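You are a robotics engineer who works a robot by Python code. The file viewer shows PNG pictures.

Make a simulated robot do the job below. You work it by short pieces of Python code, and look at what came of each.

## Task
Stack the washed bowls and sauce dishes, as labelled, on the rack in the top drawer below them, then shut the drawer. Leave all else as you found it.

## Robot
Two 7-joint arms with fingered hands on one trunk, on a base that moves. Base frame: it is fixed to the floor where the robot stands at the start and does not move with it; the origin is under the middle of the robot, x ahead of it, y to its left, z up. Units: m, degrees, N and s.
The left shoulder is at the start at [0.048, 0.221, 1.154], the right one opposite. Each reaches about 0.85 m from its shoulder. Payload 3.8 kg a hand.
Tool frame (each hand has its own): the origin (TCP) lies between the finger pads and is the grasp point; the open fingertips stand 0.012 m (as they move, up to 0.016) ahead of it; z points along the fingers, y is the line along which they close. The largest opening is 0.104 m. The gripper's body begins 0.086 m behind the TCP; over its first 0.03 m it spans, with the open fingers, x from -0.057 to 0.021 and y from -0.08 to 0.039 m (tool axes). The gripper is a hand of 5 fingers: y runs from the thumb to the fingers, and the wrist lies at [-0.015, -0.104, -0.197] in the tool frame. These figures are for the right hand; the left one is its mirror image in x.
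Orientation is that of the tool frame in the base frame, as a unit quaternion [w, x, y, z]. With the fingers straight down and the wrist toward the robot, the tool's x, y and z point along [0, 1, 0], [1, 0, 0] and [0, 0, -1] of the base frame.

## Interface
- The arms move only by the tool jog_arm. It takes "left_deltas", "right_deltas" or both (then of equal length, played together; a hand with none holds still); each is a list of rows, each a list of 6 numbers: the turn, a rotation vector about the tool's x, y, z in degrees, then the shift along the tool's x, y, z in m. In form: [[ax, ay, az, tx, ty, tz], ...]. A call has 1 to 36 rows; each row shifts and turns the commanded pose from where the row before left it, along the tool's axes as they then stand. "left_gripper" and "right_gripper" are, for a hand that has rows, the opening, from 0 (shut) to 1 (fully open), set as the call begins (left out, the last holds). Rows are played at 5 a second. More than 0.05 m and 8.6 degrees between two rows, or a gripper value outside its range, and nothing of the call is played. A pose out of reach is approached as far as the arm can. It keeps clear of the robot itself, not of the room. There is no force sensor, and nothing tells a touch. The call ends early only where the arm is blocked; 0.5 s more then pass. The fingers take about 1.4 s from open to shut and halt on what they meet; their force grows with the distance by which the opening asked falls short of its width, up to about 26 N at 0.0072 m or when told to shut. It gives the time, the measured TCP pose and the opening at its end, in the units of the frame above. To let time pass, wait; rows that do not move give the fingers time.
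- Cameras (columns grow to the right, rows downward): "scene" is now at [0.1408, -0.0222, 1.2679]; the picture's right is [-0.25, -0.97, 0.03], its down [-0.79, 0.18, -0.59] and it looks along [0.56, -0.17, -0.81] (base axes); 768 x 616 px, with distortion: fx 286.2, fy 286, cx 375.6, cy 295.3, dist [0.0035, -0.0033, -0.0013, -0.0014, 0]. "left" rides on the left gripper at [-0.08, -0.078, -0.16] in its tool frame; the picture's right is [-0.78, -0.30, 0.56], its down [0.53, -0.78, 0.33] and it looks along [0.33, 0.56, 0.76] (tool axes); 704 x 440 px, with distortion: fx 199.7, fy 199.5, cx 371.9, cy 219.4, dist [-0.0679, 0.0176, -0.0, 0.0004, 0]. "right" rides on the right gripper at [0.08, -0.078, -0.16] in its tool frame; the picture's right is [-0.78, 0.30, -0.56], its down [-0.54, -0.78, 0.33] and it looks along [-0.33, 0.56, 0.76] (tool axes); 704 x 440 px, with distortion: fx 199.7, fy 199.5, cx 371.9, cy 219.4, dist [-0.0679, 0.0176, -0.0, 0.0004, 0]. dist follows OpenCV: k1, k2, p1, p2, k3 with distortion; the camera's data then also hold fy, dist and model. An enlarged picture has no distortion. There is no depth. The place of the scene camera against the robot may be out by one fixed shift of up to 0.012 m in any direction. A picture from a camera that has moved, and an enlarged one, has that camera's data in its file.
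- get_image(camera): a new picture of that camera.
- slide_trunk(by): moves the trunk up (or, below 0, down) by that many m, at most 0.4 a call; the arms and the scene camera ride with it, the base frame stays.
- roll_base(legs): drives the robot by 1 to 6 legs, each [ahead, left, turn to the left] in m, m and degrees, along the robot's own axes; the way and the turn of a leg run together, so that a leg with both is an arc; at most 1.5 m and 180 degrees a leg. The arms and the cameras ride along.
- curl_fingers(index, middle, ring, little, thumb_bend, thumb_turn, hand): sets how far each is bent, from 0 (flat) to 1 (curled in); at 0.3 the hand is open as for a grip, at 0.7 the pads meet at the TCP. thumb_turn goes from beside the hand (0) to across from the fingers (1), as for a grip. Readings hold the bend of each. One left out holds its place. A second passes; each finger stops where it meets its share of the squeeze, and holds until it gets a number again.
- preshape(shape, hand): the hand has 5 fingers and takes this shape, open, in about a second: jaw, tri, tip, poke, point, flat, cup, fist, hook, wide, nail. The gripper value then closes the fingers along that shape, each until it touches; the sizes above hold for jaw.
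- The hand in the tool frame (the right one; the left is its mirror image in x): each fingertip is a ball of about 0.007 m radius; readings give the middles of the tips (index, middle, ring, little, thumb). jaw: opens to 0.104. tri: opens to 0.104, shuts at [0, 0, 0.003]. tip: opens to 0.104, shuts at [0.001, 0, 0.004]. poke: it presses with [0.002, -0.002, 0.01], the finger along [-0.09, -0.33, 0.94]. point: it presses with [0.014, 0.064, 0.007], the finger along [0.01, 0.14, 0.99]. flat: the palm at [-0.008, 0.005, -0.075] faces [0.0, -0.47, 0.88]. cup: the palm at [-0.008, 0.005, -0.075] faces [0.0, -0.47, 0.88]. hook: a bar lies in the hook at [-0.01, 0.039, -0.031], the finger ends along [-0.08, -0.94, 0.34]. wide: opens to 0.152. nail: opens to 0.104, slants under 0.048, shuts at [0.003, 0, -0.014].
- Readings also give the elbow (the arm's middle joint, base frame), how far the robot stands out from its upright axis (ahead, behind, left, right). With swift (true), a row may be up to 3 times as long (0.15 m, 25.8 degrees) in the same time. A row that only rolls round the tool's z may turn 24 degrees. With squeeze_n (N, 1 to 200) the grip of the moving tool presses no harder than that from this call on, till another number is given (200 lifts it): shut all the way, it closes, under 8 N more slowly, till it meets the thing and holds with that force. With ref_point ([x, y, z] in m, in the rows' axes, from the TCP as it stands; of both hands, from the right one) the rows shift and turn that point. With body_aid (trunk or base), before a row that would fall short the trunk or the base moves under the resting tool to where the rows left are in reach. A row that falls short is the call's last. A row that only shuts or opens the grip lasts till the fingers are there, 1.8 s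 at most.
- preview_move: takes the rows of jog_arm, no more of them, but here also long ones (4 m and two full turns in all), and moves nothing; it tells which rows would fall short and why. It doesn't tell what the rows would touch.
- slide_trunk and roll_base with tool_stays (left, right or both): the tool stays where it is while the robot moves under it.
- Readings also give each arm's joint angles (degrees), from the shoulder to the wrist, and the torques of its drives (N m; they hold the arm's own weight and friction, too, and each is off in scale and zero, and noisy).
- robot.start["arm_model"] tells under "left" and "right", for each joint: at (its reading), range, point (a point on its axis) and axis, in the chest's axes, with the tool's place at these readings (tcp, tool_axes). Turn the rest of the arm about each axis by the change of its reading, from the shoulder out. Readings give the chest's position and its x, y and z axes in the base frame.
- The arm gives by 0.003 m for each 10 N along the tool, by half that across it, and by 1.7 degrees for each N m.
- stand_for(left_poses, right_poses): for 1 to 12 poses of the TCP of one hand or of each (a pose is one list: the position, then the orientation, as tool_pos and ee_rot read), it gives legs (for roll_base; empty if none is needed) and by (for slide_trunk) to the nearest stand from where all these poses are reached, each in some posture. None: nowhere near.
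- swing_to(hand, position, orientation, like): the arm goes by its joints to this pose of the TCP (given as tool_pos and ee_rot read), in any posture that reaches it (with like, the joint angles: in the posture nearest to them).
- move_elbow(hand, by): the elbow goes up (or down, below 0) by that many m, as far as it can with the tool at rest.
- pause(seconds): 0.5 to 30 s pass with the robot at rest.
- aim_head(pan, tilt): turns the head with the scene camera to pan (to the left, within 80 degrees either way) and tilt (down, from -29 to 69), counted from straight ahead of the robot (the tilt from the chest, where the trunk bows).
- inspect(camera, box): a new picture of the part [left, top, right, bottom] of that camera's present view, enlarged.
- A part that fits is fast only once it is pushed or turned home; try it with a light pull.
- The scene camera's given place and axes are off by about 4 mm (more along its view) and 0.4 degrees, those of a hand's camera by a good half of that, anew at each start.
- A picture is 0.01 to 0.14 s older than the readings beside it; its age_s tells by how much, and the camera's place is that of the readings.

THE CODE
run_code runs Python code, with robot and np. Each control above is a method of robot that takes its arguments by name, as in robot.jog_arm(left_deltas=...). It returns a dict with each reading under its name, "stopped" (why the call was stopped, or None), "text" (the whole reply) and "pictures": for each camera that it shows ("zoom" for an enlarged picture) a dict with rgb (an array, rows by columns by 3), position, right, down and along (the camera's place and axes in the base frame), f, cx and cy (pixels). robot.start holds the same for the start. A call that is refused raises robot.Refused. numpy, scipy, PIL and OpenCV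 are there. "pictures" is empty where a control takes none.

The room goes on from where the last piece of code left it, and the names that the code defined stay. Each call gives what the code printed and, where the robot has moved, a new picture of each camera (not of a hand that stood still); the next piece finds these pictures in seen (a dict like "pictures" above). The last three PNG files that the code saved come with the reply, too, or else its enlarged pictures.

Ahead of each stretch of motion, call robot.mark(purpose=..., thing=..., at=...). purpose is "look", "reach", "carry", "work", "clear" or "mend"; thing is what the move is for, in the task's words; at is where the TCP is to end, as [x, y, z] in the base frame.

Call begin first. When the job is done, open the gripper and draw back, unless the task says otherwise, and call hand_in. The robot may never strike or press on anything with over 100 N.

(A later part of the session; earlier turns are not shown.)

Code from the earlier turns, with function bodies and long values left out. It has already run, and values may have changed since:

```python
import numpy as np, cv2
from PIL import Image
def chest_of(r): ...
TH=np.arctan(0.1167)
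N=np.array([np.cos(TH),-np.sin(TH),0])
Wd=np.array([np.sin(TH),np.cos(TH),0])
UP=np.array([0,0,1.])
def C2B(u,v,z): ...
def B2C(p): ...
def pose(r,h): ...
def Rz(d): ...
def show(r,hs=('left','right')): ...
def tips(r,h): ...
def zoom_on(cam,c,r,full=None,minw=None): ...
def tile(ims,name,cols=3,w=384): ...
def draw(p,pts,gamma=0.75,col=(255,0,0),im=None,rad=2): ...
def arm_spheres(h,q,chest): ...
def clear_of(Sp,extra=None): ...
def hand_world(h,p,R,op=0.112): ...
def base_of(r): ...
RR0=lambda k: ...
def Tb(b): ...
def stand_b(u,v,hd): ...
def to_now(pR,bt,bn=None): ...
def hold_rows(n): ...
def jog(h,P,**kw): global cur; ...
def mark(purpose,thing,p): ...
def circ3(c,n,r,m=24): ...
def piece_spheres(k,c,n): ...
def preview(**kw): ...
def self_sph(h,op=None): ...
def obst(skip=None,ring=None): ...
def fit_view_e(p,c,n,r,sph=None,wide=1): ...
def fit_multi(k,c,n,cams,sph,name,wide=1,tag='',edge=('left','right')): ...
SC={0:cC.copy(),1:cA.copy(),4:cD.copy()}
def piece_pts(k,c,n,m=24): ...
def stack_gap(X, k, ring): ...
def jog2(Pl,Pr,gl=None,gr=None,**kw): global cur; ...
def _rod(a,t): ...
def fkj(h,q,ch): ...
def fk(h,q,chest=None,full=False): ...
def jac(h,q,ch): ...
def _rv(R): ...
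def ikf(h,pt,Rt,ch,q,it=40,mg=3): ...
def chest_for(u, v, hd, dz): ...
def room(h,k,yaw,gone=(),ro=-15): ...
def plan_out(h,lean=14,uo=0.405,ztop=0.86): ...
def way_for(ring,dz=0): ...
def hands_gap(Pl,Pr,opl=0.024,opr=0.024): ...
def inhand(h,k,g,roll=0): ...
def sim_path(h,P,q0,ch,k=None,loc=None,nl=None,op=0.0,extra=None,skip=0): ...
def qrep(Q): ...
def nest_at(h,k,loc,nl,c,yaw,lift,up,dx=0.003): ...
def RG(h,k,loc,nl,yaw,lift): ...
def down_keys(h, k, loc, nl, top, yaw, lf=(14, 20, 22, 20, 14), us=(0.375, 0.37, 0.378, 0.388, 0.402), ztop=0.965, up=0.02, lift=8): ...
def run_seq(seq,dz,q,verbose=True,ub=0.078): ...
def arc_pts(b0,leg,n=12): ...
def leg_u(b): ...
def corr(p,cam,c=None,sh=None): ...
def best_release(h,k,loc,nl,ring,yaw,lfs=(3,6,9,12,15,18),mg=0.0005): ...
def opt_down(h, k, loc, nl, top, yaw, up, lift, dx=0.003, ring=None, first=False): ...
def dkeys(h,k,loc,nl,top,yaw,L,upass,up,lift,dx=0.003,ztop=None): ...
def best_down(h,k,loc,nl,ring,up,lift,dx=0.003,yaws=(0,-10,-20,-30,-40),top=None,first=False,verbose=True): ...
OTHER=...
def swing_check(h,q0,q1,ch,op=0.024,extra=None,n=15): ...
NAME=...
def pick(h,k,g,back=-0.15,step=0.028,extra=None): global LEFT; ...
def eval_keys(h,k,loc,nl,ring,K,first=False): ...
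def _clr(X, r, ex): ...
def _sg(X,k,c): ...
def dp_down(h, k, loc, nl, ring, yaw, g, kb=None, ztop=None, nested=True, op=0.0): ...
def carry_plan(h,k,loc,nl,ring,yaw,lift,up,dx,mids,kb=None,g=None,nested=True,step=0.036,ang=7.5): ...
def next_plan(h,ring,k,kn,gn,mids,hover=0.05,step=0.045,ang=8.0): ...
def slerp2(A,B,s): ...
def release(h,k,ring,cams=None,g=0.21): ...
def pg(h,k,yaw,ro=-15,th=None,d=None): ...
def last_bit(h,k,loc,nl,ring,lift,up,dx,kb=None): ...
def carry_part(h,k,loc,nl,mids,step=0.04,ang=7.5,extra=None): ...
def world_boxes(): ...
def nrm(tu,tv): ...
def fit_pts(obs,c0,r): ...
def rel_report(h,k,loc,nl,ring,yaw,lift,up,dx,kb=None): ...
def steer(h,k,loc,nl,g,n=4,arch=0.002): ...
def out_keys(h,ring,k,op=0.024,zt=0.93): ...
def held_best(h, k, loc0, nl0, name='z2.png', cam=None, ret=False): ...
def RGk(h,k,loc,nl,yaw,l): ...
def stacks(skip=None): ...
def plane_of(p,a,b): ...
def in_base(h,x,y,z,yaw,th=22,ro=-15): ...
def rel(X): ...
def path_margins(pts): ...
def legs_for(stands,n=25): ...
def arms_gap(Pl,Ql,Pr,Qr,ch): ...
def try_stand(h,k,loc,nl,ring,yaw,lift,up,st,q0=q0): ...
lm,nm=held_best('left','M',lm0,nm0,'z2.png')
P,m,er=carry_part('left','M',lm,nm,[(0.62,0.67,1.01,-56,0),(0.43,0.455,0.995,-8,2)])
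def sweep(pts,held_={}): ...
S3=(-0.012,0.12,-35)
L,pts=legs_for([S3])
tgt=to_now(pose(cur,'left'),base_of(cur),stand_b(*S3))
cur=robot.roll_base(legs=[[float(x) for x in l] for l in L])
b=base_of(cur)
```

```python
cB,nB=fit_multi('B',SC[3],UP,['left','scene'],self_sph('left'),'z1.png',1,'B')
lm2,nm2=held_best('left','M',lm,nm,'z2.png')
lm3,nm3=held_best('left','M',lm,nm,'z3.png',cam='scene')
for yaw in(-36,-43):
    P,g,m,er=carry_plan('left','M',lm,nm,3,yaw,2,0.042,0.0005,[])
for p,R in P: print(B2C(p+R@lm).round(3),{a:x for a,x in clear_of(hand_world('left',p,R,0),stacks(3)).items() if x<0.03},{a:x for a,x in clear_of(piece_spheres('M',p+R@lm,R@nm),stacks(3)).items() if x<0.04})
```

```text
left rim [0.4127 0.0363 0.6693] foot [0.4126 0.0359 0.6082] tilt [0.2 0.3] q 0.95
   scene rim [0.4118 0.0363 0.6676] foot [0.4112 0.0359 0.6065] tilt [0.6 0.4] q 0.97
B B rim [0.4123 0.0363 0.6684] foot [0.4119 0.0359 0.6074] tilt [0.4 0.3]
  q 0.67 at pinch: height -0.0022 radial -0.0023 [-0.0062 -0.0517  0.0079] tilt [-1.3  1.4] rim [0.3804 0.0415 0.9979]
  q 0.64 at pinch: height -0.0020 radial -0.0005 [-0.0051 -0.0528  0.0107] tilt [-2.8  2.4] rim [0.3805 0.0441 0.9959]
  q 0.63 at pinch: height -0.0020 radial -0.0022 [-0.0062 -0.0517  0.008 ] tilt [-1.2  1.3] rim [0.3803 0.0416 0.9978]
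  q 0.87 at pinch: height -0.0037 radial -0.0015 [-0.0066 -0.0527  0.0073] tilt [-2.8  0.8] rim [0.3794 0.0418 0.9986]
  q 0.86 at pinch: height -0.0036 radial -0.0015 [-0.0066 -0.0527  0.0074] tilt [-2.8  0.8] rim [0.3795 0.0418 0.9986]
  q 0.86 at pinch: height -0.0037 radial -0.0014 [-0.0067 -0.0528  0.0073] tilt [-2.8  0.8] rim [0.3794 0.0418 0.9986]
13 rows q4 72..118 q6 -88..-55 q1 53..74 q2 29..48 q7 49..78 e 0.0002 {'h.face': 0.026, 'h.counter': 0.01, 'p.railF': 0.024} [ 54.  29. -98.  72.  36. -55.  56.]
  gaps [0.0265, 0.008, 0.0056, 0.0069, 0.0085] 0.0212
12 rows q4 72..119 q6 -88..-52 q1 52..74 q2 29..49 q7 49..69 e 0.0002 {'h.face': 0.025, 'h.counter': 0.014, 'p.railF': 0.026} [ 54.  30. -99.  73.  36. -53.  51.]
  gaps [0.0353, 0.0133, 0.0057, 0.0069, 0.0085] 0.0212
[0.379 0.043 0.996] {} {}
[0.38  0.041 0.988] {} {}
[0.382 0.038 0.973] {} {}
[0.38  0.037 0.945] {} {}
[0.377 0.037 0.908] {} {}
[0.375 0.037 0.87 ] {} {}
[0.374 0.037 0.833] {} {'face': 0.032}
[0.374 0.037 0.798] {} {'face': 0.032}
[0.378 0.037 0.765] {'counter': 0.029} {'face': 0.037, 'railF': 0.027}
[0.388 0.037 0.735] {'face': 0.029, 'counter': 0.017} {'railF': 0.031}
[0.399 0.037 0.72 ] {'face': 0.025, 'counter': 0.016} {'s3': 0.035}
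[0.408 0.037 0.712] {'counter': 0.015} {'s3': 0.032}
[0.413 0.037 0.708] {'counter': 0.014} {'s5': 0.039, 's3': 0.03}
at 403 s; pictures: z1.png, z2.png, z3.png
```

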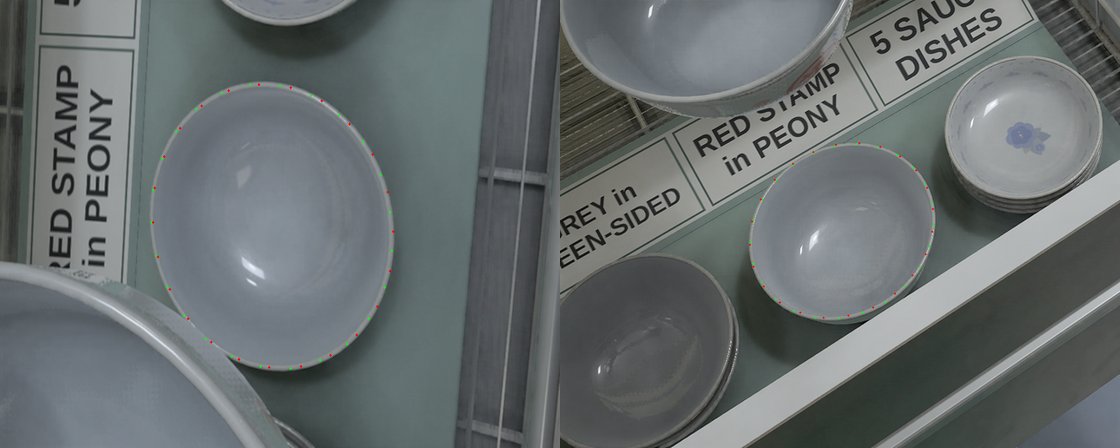

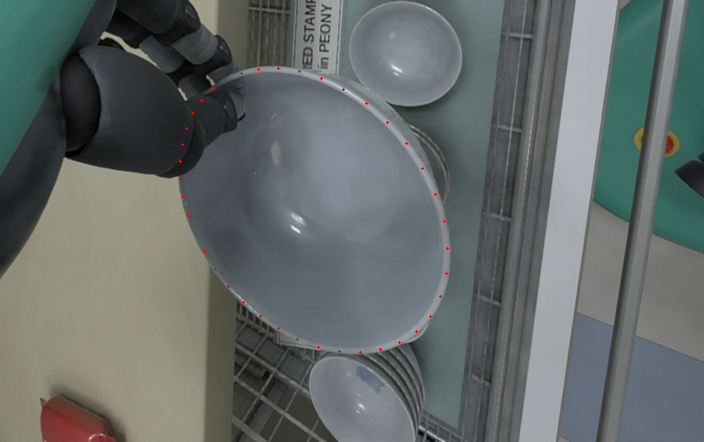

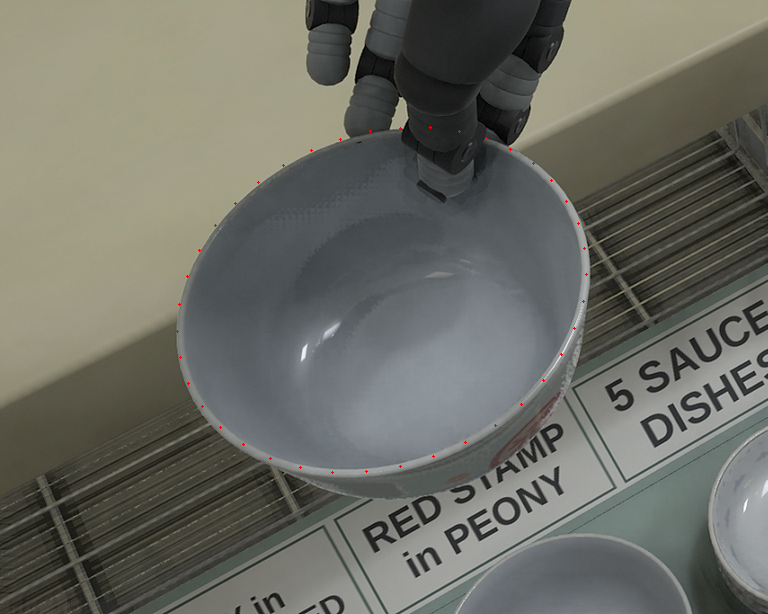

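```python
SC[3]=C2B(0.4128,0.0364,0.6660)
P,g,m,er=carry_plan('left','M',lm,nm,3,-43,2,0.043,0.0005,[],step=0.033)
assert m>0.01 and er<0.002 and preview(left=P)
mark('carry',NAME['M'],g[0]); jog('left',P); show(cur)
l1,n1=held_best('left','M',lm,nm,'z2.png')
l2,n2=held_best('left','M',lm,nm,'z3.png',cam='scene')
print(B2C(SC[3]))
```

```text
13 rows q4 73..119 q6 -88..-53 q1 53..74 q2 29..48 q7 49..67 e 0.0001 {'h.face': 0.029, 'h.counter': 0.013, 'p.railF': 0.025} [ 54.  30. -98.  73.  35. -53.  51.]
  gaps [0.0333, 0.0135, 0.007, 0.0079, 0.0089] 0.0222
t 405.8 stopped None base [0.0091, 0.1227, -42.0] chest [-0.0081, 0.1371, 1.2827] [0.748, -0.6631, -0.0304] trunk [-0.352, 0.104]
left uvz [ 0.4525 -0.0003  0.7019] [-0.193, 0.938, 0.282, 0.063] open 0.0 q [53.1, 29.4, -96.9, 72.9, 35.3, -53.6, 49.8] tq [14.92, 0.33, 5.99, 1.44, -0.31, -0.01, -0.03] elbow [0.401, 0.2258, 1.1102]
right uvz [ 0.1562 -0.2807  0.9892] [-0.064, 0.746, 0.61, -0.259] open 0.0224 q [70.3, 66.3, -81.5, 129.7, 55.1, -85.6, 28.5] tq [9.69, 2.27, 7.92, 1.28, -0.39, -0.07, -0.03] elbow [-0.1938, -0.3362, 1.2303]
  q 0.66 at pinch: height -0.0004 radial -0.0009 [-0.0064 -0.0524  0.0101] tilt [-0.6  1.9] rim [0.4138 0.0365 0.7082]
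  q 0.63 at pinch: height -0.0004 radial -0.0009 [-0.0064 -0.0523  0.0101] tilt [-0.6  2. ] rim [0.4138 0.0364 0.7082]
  q 0.61 at pinch: height -0.0002 radial -0.0009 [-0.0064 -0.0523  0.0102] tilt [-0.4  2. ] rim [0.4138 0.0364 0.7081]
  q 0.58 at pinch: height -0.0045 radial 0.0006 [-0.0061 -0.0551  0.0068] tilt [-1.1  1.4] rim [0.4124 0.0373 0.7122]
  q 0.70 at pinch: height -0.0091 radial 0.0014 [-0.0057 -0.0574  0.0033] tilt [-3.1  0.1] rim [0.4113 0.0377 0.7163]
  q 0.68 at pinch: height -0.0096 radial 0.0016 [-0.0058 -0.0578  0.0028] tilt [-3.  0.] rim [0.4111 0.0377 0.7169]
[0.4128 0.0364 0.666 ]
at 406 s; pictures: scene, left, z2.png, z3.png
```

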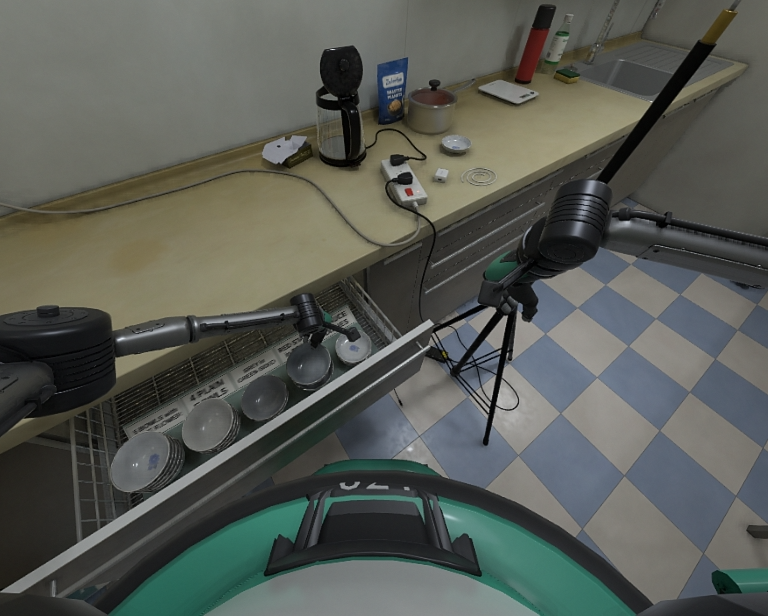

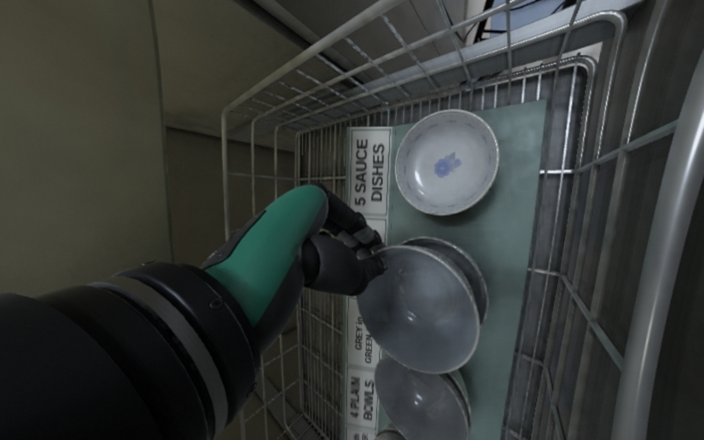

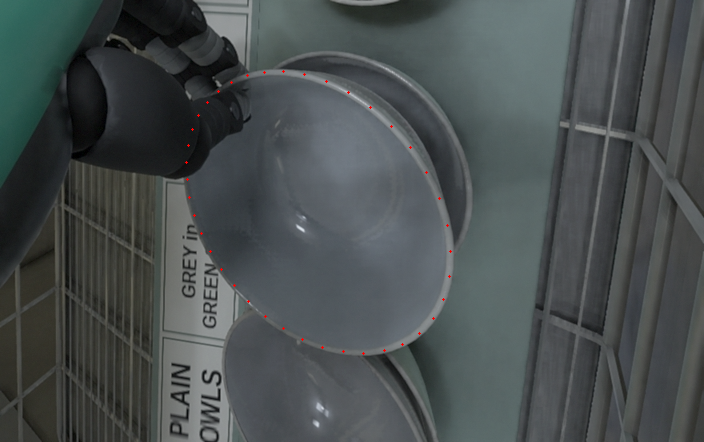

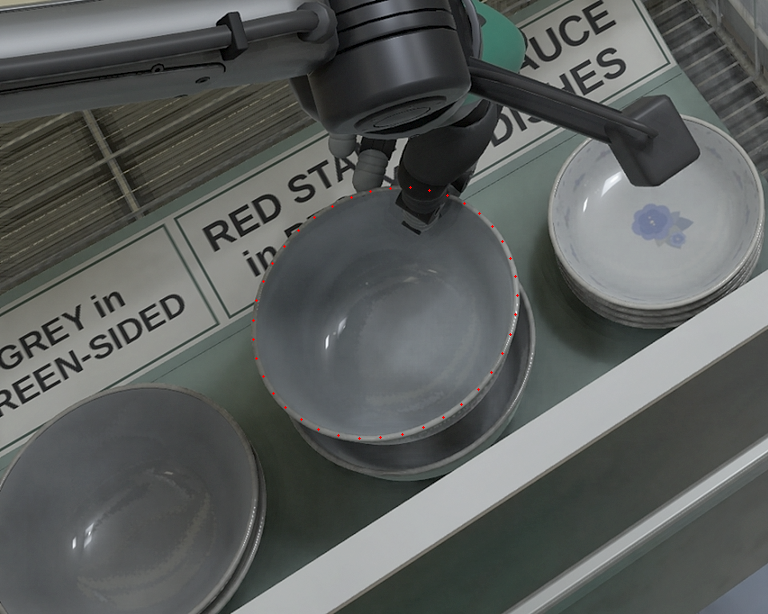

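```python
lm=(lm+l1)/2;nm=(nm+n1);nm/=np.linalg.norm(nm)
p,R=pose(cur,'left');e=-(R@lm);yaw=np.degrees(np.arctan2(e@Wd,e@N))
g=rel_report('left','M',lm,nm,3,yaw,1.5,0.025,0.0005)
P=steer('left','M',lm,nm,g,n=5,arch=0)
print([round(stack_gap(piece_pts('M',p+R@lm,R@nm),'M',3),4) for p,R in P],B2C(g[0]-P[0][0]).round(4))
mark('carry',NAME['M'],g[0]); jog('left',P); show(cur)
print('err',B2C(pose(cur,'left')[0]-g[0]).round(4))
l1,n1=held_best('left','M',lm,nm,'z2.png')
l2,n2=held_best('left','M',lm,nm,'z3.png',cam='scene')
```

```text
-43.21173004944381 1.5 0.025 0.0005 gap 0.0030 fgap 0.0039 foot off 0.0013 {'counter': 0.025}
[0.0079, 0.0072, 0.0062, 0.0044, 0.0034, 0.003] [-0.0007  0.0001 -0.0173]
t 407.3 stopped None base [0.0091, 0.1227, -42.0] chest [-0.0081, 0.1372, 1.2827] [0.748, -0.6631, -0.0303] trunk [-0.352, 0.104]
left uvz [ 0.4534 -0.0004  0.6849] [-0.194, 0.937, 0.283, 0.069] open 0.0 q [51.6, 27.1, -97.0, 68.5, 34.2, -51.7, 49.8] tq [14.47, -0.12, 5.62, 1.71, -0.4, -0.07, 0.02] elbow [0.3937, 0.2198, 1.1042]
right uvz [ 0.1562 -0.2806  0.9892] [-0.064, 0.746, 0.61, -0.259] open 0.0224 q [70.3, 66.3, -81.5, 129.7, 55.1, -85.6, 28.5] tq [10.01, 2.31, 8.0, 1.46, -0.42, -0.05, -0.03] elbow [-0.1938, -0.3362, 1.2303]
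err [ 0.0016 -0.0002  0.0003]
  q 0.74 at pinch: height 0.0001 radial 0.0004 [-0.0062 -0.0531  0.0106] tilt [-1.2  1.4] rim [0.4143 0.0371 0.6909]
  q 0.72 at pinch: height 0.0003 radial 0.0004 [-0.0062 -0.0531  0.0108] tilt [-1.1  1.3] rim [0.4143 0.0371 0.6908]
  q 0.72 at pinch: height 0.0001 radial 0.0005 [-0.0061 -0.0532  0.0107] tilt [-1.1  1.4] rim [0.4143 0.0372 0.6908]
  q 0.68 at pinch: height -0.0084 radial 0.0019 [-0.0062 -0.0573  0.0037] tilt [-3.   0.4] rim [0.4118 0.0372 0.6986]
  q 0.68 at pinch: height -0.0088 radial 0.0021 [-0.0062 -0.0577  0.0032] tilt [-2.9  0.2] rim [0.4116 0.0372 0.6992]
  q 0.67 at pinch: height -0.0085 radial 0.0020 [-0.0062 -0.0575  0.0034] tilt [-3.   0.2] rim [0.4117 0.0372 0.6989]
at 407 s; pictures: scene, left, z2.png, z3.png
```

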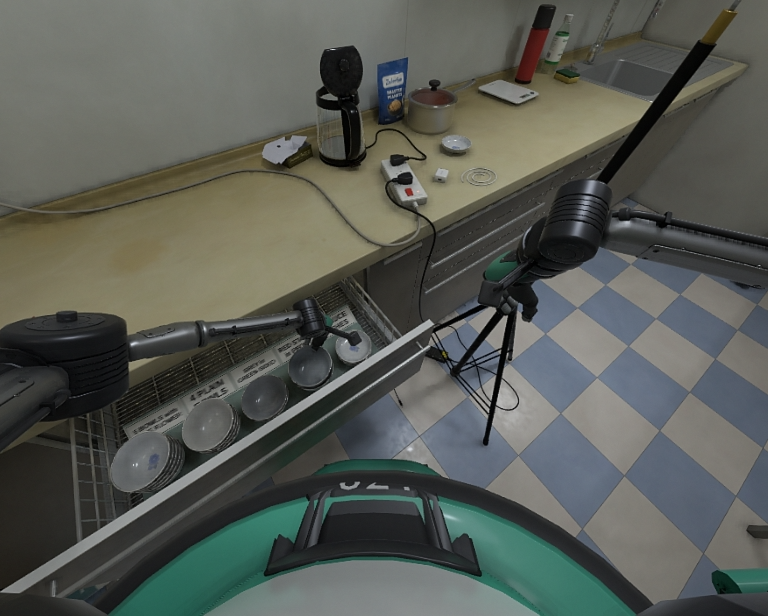

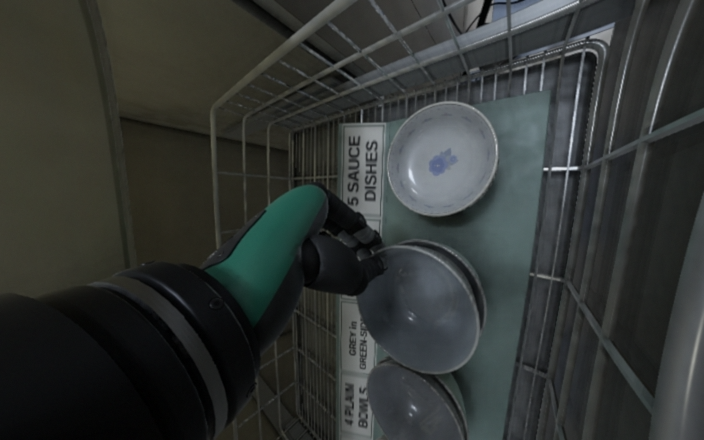

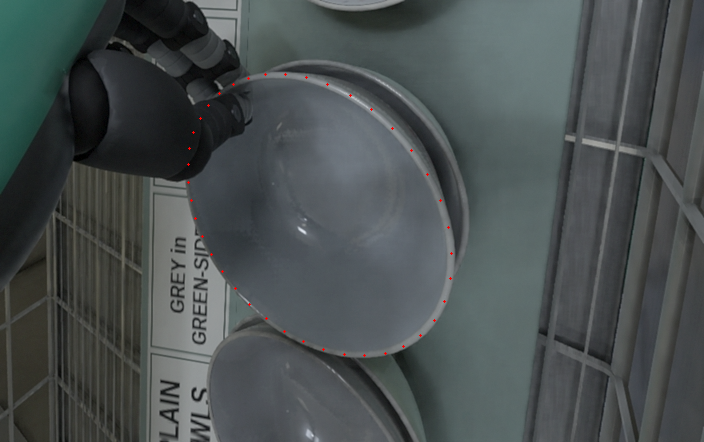

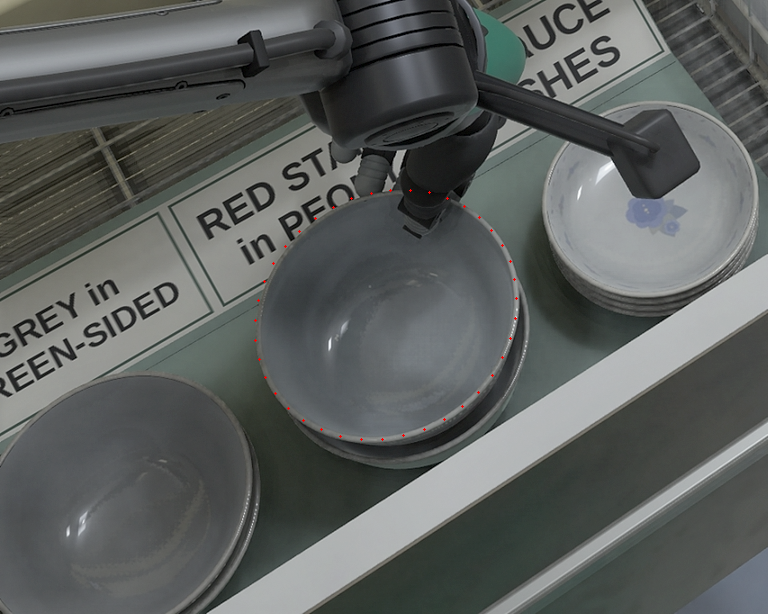

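```python
SC3_old=SC[3].copy()
SC[3]=SC[3]+UP*0.014
c,n=release('left','M',3)
```

```text
open 0.0214
   left rim [0.4121 0.0365 0.6836] foot [0.4206 0.0307 0.6234] tilt [-8.   5.5] q 0.64
   scene rim [0.4112 0.0371 0.6866] foot [0.4243 0.0304 0.6274] tilt [-12.4   6.3] q 0.7
M M rim [0.4117 0.0368 0.6851] foot [0.4225 0.0305 0.6253] tilt [-10.2   5.9]
at 409 s; pictures: scene, left, z1.png
```

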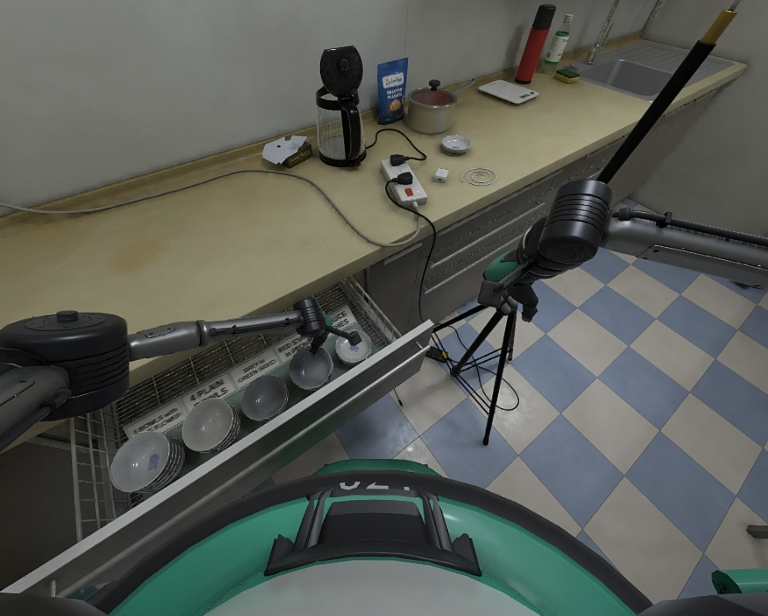

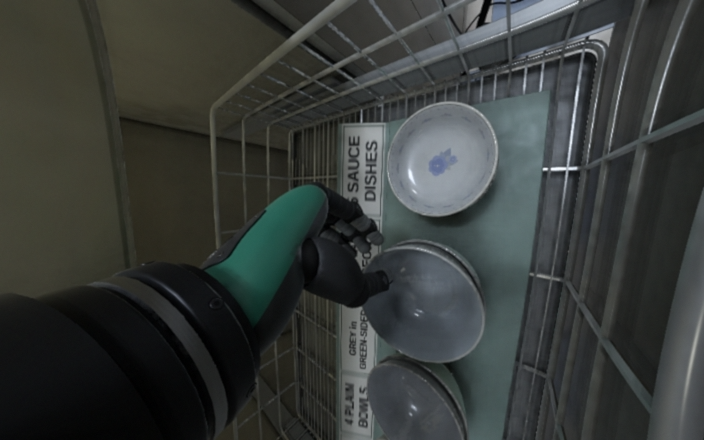

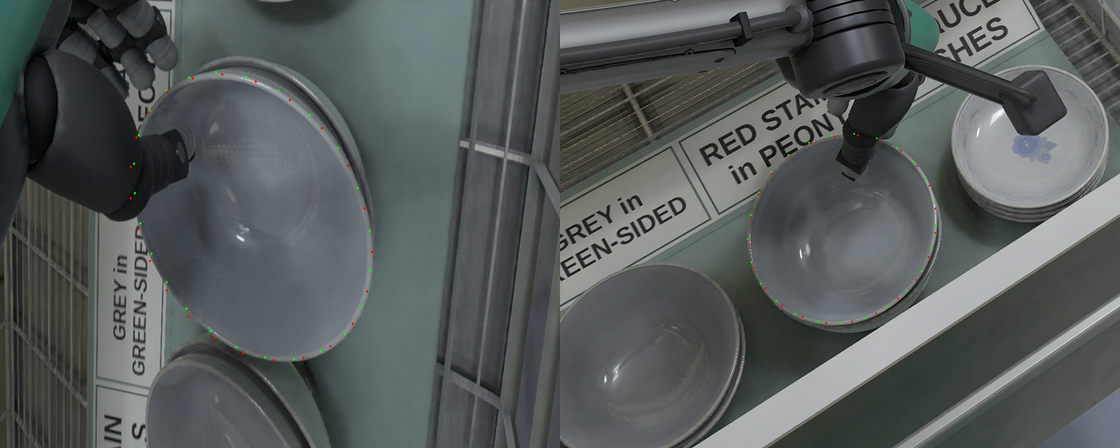

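```python
zl=corr(zoom_on('left',c,0.058),'left');zs=corr(zoom_on('scene',c,0.058),'scene')
def enh(p,name,s=1.5,gain=1.6):
    im=np.clip(p['rgb'].astype(float)*gain,0,255).astype(np.uint8);im=cv2.resize(im,None,fx=s,fy=s,interpolation=cv2.INTER_CUBIC);Image.fromarray(im).save(name)
enh(zl,'z1.png');enh(zs,'z2.png')
print(zl['rgb'].shape,zs['rgb'].shape)
tiprep_=tips(cur,'left');print([B2C(t).round(4).tolist() for t in tiprep_])
```

```text
(442, 704, 3) (614, 768, 3)
[[0.4611, -0.0143, 0.6746], [0.473, -0.0047, 0.6791], [0.4862, 0.0026, 0.6845], [0.4994, 0.0063, 0.7001], [0.4407, 0.0143, 0.688]]
at 409 s; pictures: z1.png, z2.png
```

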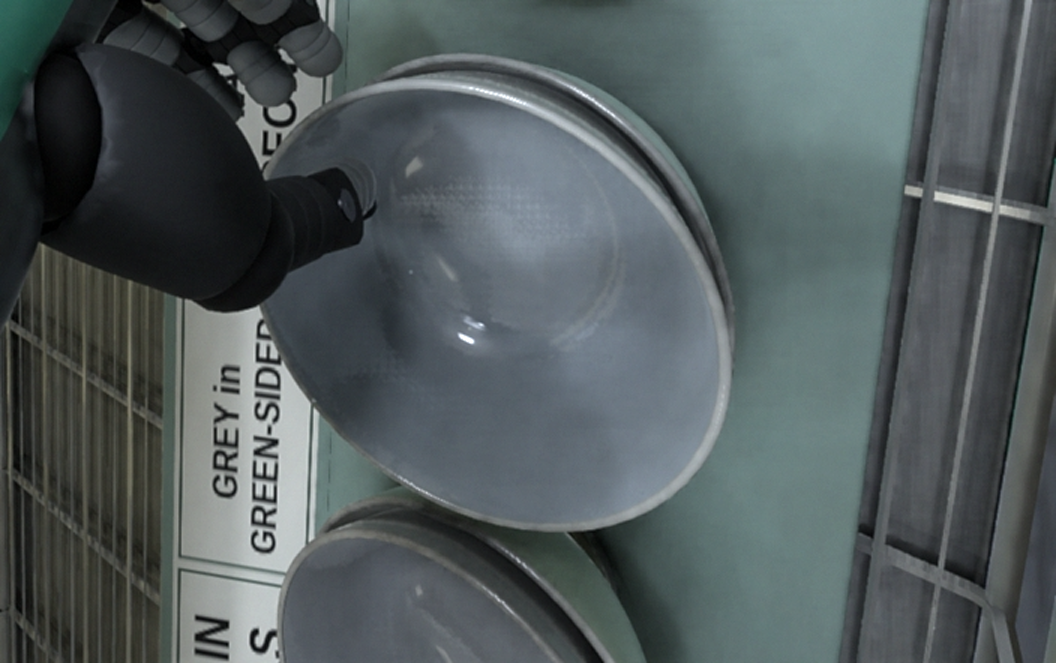

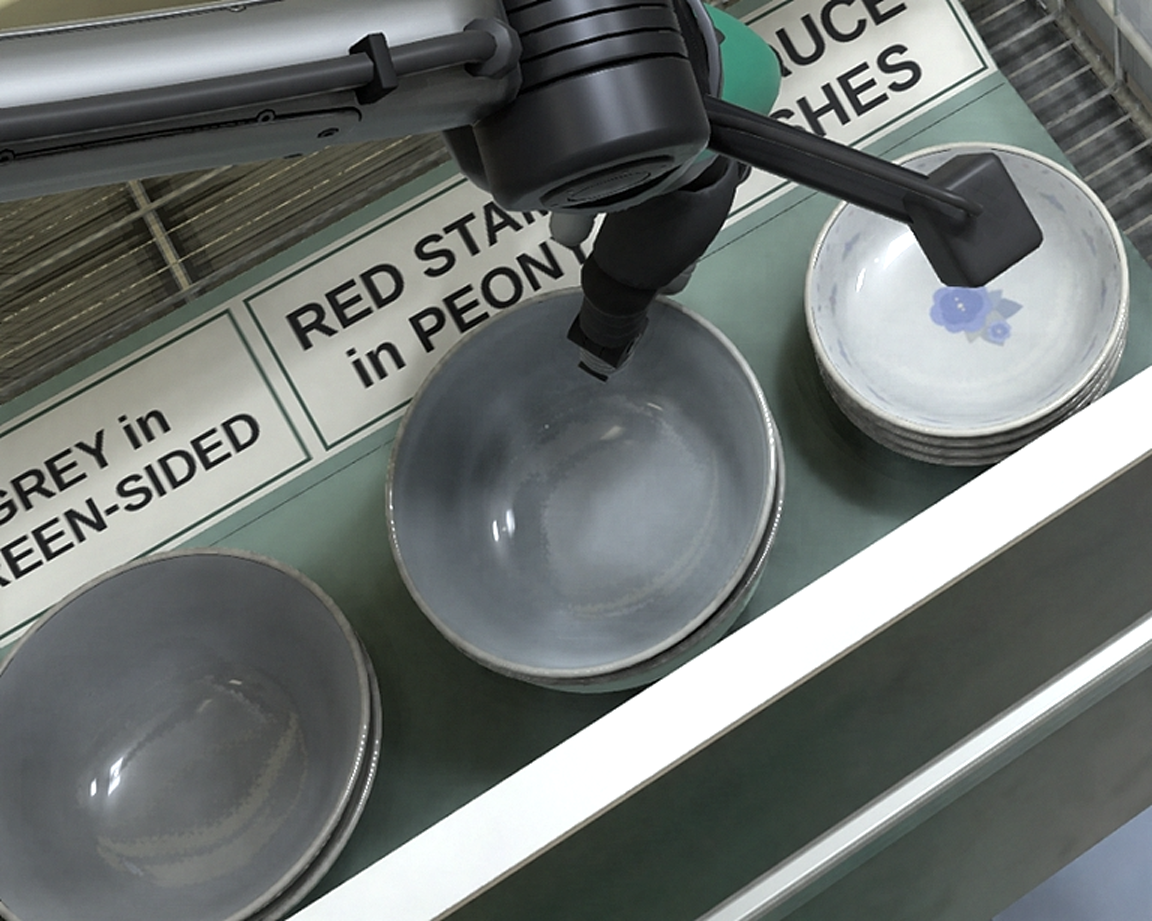

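```python
pl=np.array([(300,135),(340,103),(400,85),(460,87),(520,102),(580,132),(640,182),(690,245),(720,310),(727,370),(715,430),(680,480),(630,513),(570,527),(500,521),(440,500),(380,466),(320,410),(280,355),(263,310)],float)/1.5
ps=np.array([(560,291),(500,312),(450,355),(410,415),(392,480),(396,545),(420,605),(470,654),(540,676),(600,672),(660,648),(720,600),(760,535),(775,470),(768,415),(740,360),(700,320),(665,298)],float)/1.5
def repf(o): print(B2C(o[0]).round(4),np.degrees(np.arcsin(B2C(o[1])[:2])).round(1),round(o[2],2))
for obs in([(zl,pl)],[(zs,ps)],[(zl,pl),(zs,ps)]):
    o=fit_pts(obs,c,RR0('M'));repf(o)
cM,nM=o[:2]
tile([draw(zl,circ3(cM,nM,RR0('M'),60),rad=1,im=draw(zl,circ3(SC3_old,UP,RR0('M'),60),col=(0,255,0),rad=1)),draw(zs,circ3(cM,nM,RR0('M'),60),rad=1,im=draw(zs,circ3(SC3_old,UP,RR0('M'),60),col=(0,255,0),rad=1))],'z1.png',cols=2,w=760)
print(B2C(SC3_old))
```

```text
[0.4121 0.0384 0.6819] [-9.6  5.8] 0.28
[0.408  0.0373 0.6909] [-8.3  8.5] 0.41
[0.4113 0.0372 0.6842] [-9.6  7.1] 0.54
[0.4128 0.0364 0.666 ]
at 409 s; pictures: z1.png
```

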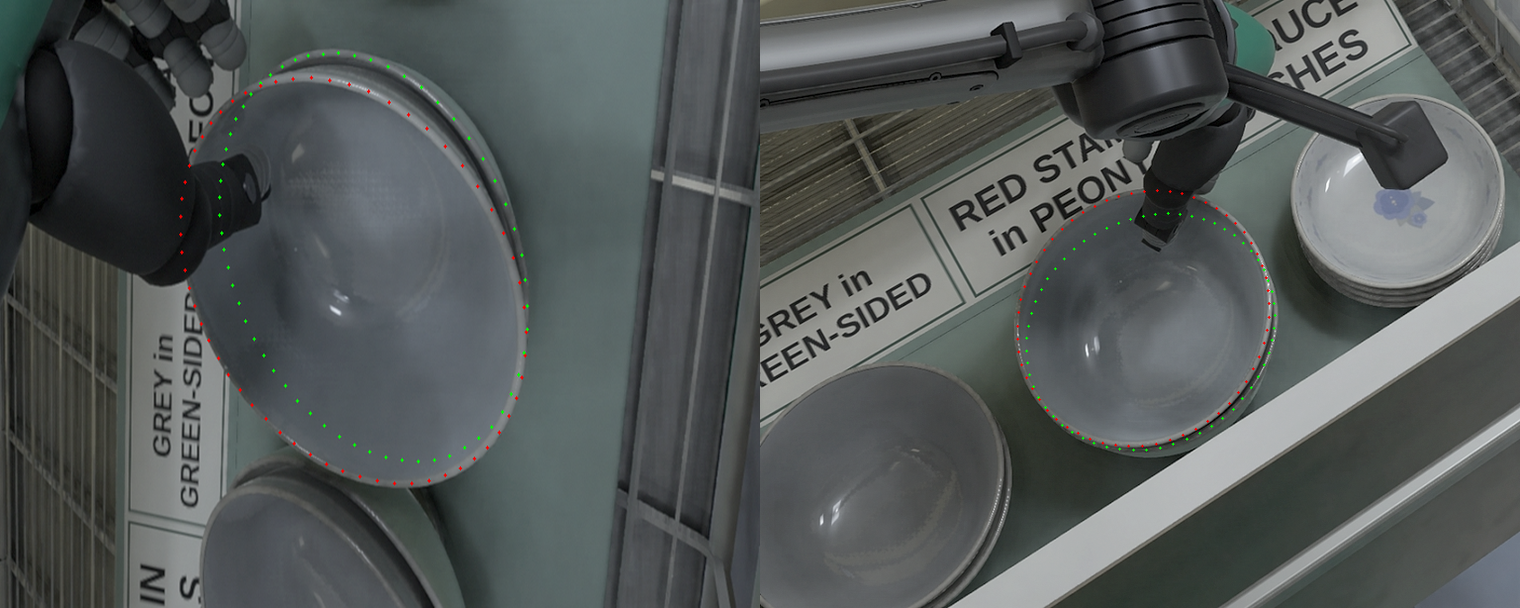

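```python
p,R=pose(cur,'left');e=Rz(-43)@N
rimpts=circ3(cM,nM,RR0('M'),180);i=np.argmin(np.linalg.norm((rimpts-p)[:,:2],axis=1));print('rim at pinch',B2C(rimpts[i]).round(4))
old=circ3(p+R@lm,R@nm,RR0('M'),180);j=np.argmin(np.linalg.norm((old-p)[:,:2],axis=1));print('before',B2C(old[j]).round(4))
dz=rimpts[i][2]-old[j][2]+0.0055
P=[(p,R),(p+UP*dz*0.6,R),(p+UP*dz+e*0.0003,R)]
print(dz)
mark('mend',NAME['M'],P[-1][0]); jog('left',P); 
T=tips(cur,'left');print([B2C(t).round(4).tolist() for t in T],((T-cM)@nM).round(4))
```

```text
rim at pinch [0.4512 0.0012 0.6955]
before [ 0.454  -0.0015  0.6929]
0.008097223003785842
[[0.4608, -0.0131, 0.6835], [0.4727, -0.0034, 0.688], [0.4858, 0.0039, 0.6934], [0.4991, 0.0076, 0.709], [0.4404, 0.0156, 0.6969]] [-0.0152 -0.0115 -0.0075  0.006   0.005 ]
at 409 s; pictures: scene, left
```

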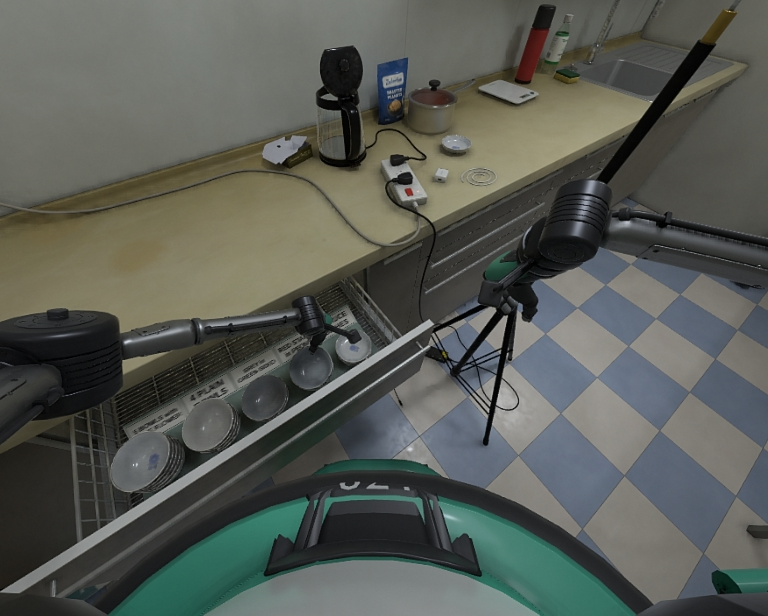

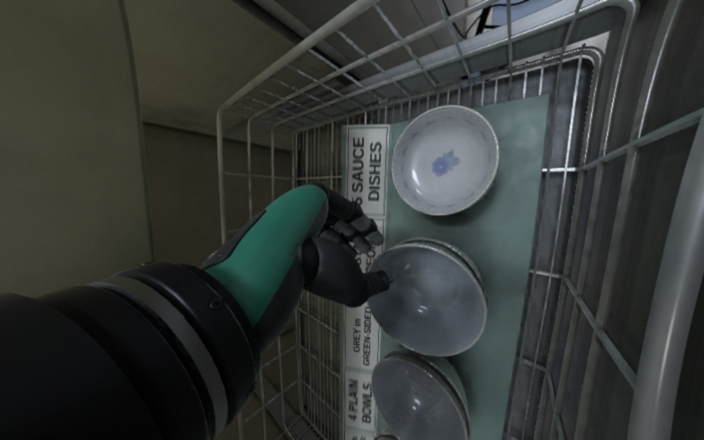

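```python
print(B2C(pose(cur,'left')[0]).round(4))
zl2=corr(zoom_on('left',cM,0.058),'left')
o1=fit_pts([(zl,pl)],c,RR0('M'))
im=draw(zl2,circ3(o1[0],o1[1],RR0('M'),60),rad=1,im=draw(zl2,circ3(cM,nM,RR0('M'),60),col=(0,255,0),rad=1))
Image.fromarray(cv2.resize(np.clip(im*1.5,0,255).astype(np.uint8),None,fx=1.5,fy=1.5,interpolation=cv2.INTER_CUBIC)).save('z1.png')
for c0,n0 in((o1[0],o1[1]),(cM,nM)):
    o=fit_view_e(zl2,c0,n0,RR0('M'),self_sph('left'),0);repf(o)
for rr in(0.0545,0.0549,0.0555,0.056):
    print(rr,end=' ');repf(fit_pts([(zl,pl),(zs,ps)],c,rr))
```

```text
[0.4529 0.0006 0.694 ]
[0.4128 0.0377 0.6828] [-8.4  5.6] 0.66
[0.4129 0.0355 0.6855] [-7.1  5.7] 0.69
0.0545 [0.411  0.037  0.6845] [-10.1   6.7] 0.61
0.0549 [0.4113 0.0372 0.6842] [-9.6  7.1] 0.54
0.0555 [0.4117 0.0374 0.6838] [-8.9  7.7] 0.66
0.056 [0.412  0.0377 0.6834] [-8.4  8.1] 0.9
at 409 s; pictures: z1.png
```

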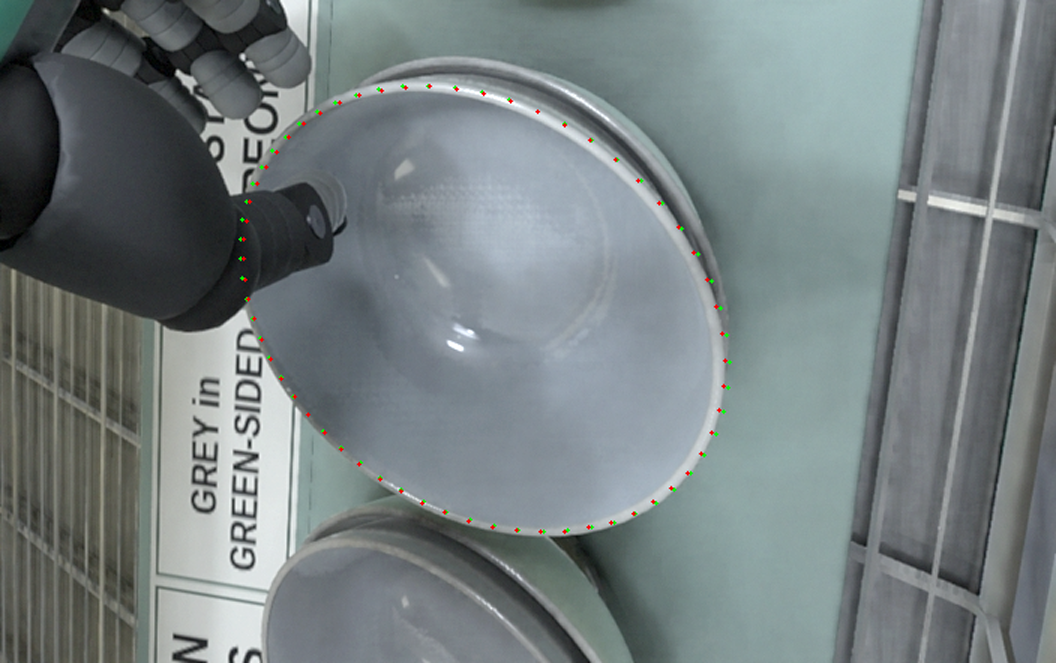

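```python
p,R=pose(cur,'left')
P=[(p,R),(p-UP*0.002,R),(p-UP*0.003,R)]
mark('mend',NAME['M'],P[-1][0]); jog('left',P); print(B2C(pose(cur,'left')[0]).round(4))
jog('left',hold_rows(2),g=0,squeeze_n=200)
p,R=pose(cur,'left');print(B2C(p).round(4),cur['left_opening'],cur['left_fingertips'],cur['left_joint torques'])
lg=lm+R.T@(-UP*0.0055)
l1,n1=held_best('left','M',lg,nm,'z2.png')
l2,n2=held_best('left','M',R.T@(cM-p),R.T@nM,'z3.png')
Image.fromarray(zoom_on('scene',cM,0.058)['rgb']).save('z1.png')
```

```text
[0.4516 0.0003 0.6909]
[ 0.4514 -0.0013  0.6902] 0.0 [[-0.0069, 0.0058, 0.0038], [0.0114, 0.0048, 0.0025], [0.0281, 0.0008, -0.0008], [0.0423, 0.0031, -0.0119], [-0.001, -0.005, 0.0024]] [14.59, -0.24, 5.82, 1.69, -0.42, -0.15, 0.03]
  q 0.67 at pinch: height 0.0026 radial -0.0000 [-0.0048 -0.0488  0.0215] tilt [-5.4  1.8] rim [0.4157 0.0384 0.6852]
  q 0.63 at pinch: height 0.0025 radial -0.0001 [-0.0048 -0.0488  0.0215] tilt [-5.4  1.8] rim [0.4157 0.0384 0.6853]
  q 0.53 at pinch: height 0.0008 radial -0.0001 [-0.0041 -0.0499  0.019 ] tilt [-9.  -2.9] rim [0.4157 0.0386 0.688 ]
  q 0.72 at pinch: height 0.0048 radial -0.0024 [-0.0053 -0.0492  0.0212] tilt [-6.4  2. ] rim [0.4151 0.0382 0.6855]
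  q 0.72 at pinch: height 0.0057 radial -0.0027 [-0.0048 -0.0489  0.0215] tilt [-5.5  1.8] rim [0.4157 0.0385 0.6853]
  q 0.68 at pinch: height 0.0049 radial -0.0027 [-0.0047 -0.049   0.021 ] tilt [-5.5  2.3] rim [0.4157 0.0384 0.6857]
at 412 s; pictures: scene, left, z2.png, z3.png, z1.png
```

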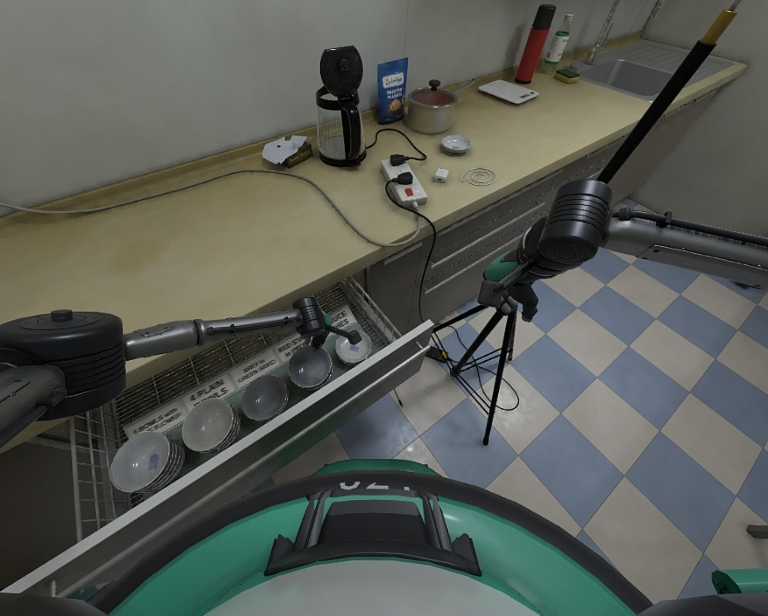

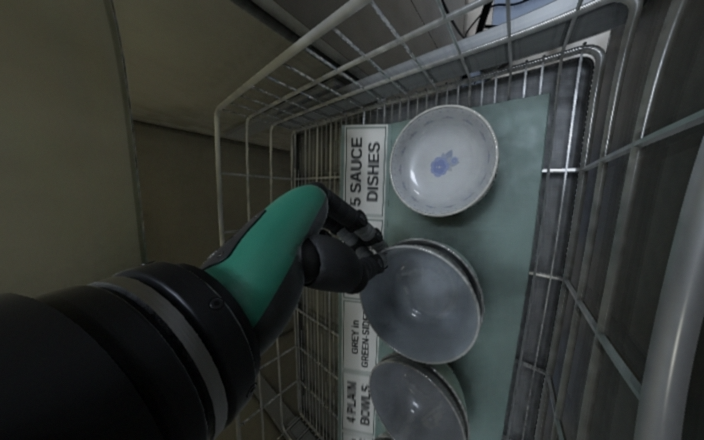

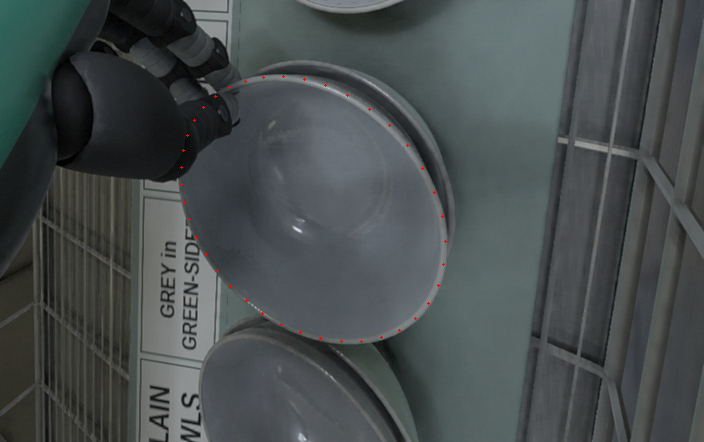

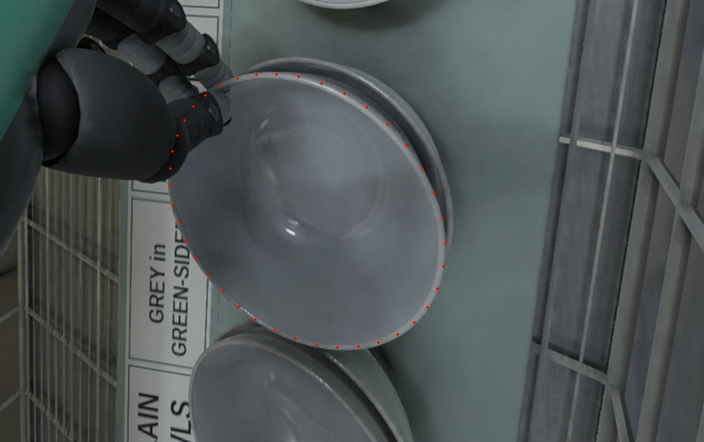

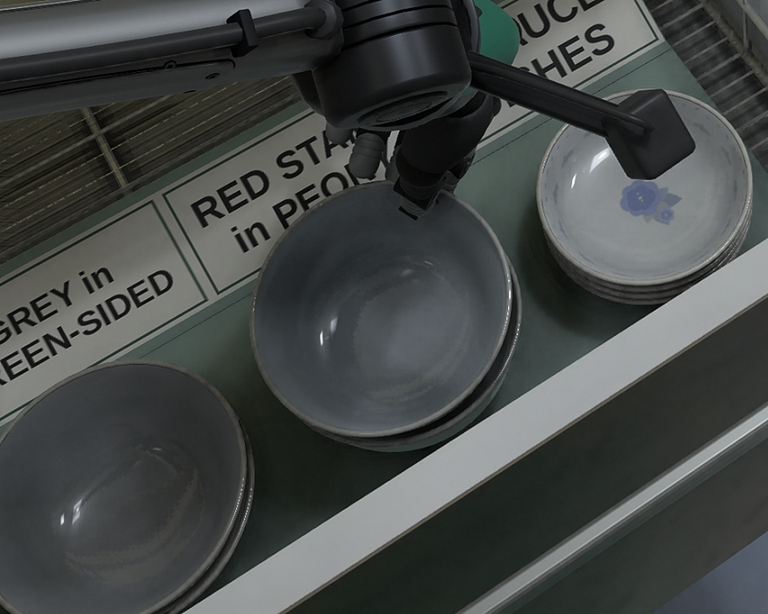

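```python
lg,ng=l1,n1
zl=corr(zoom_on('left',SC3_old+UP*0.012,0.058),'left');zs=corr(zoom_on('scene',SC3_old+UP*0.012,0.05),'scene')
p,R=pose(cur,'left')
for z,nme in((zl,'z1.png'),(zs,'z2.png')):
    im=draw(z,circ3(p+R@lg,R@ng,RR0('M'),50),rad=1,im=draw(z,circ3(SC3_old,UP,RR0('M'),50),col=(0,255,0),rad=1))
    Image.fromarray(cv2.resize(np.clip(im*1.5,0,255).astype(np.uint8),None,fx=1.5,fy=1.5,interpolation=cv2.INTER_CUBIC)).save(nme)
SC[3]=SC3_old.copy()
e=-(R@lg);yaw=np.degrees(np.arctan2(e@Wd,e@N))
for up in(0.014,0.015,0.016,0.017): rel_report('left','M',lg,ng,3,yaw,0,up,0.0)
```

```text
-48.08181831008642 0 0.014 0.0 gap 0.0005 fgap -0.0002 foot off 0.0000 {'counter': 0.022, 's5': 0.025}
-48.08181831008642 0 0.015 0.0 gap 0.0007 fgap 0.0007 foot off 0.0000 {'counter': 0.021, 's5': 0.026}
-48.08181831008642 0 0.016 0.0 gap 0.0010 fgap 0.0016 foot off 0.0000 {'counter': 0.02, 's5': 0.026}
-48.08181831008642 0 0.017 0.0 gap 0.0012 fgap 0.0025 foot off 0.0000 {'counter': 0.02, 's5': 0.027}
at 412 s; pictures: z1.png, z2.png
```

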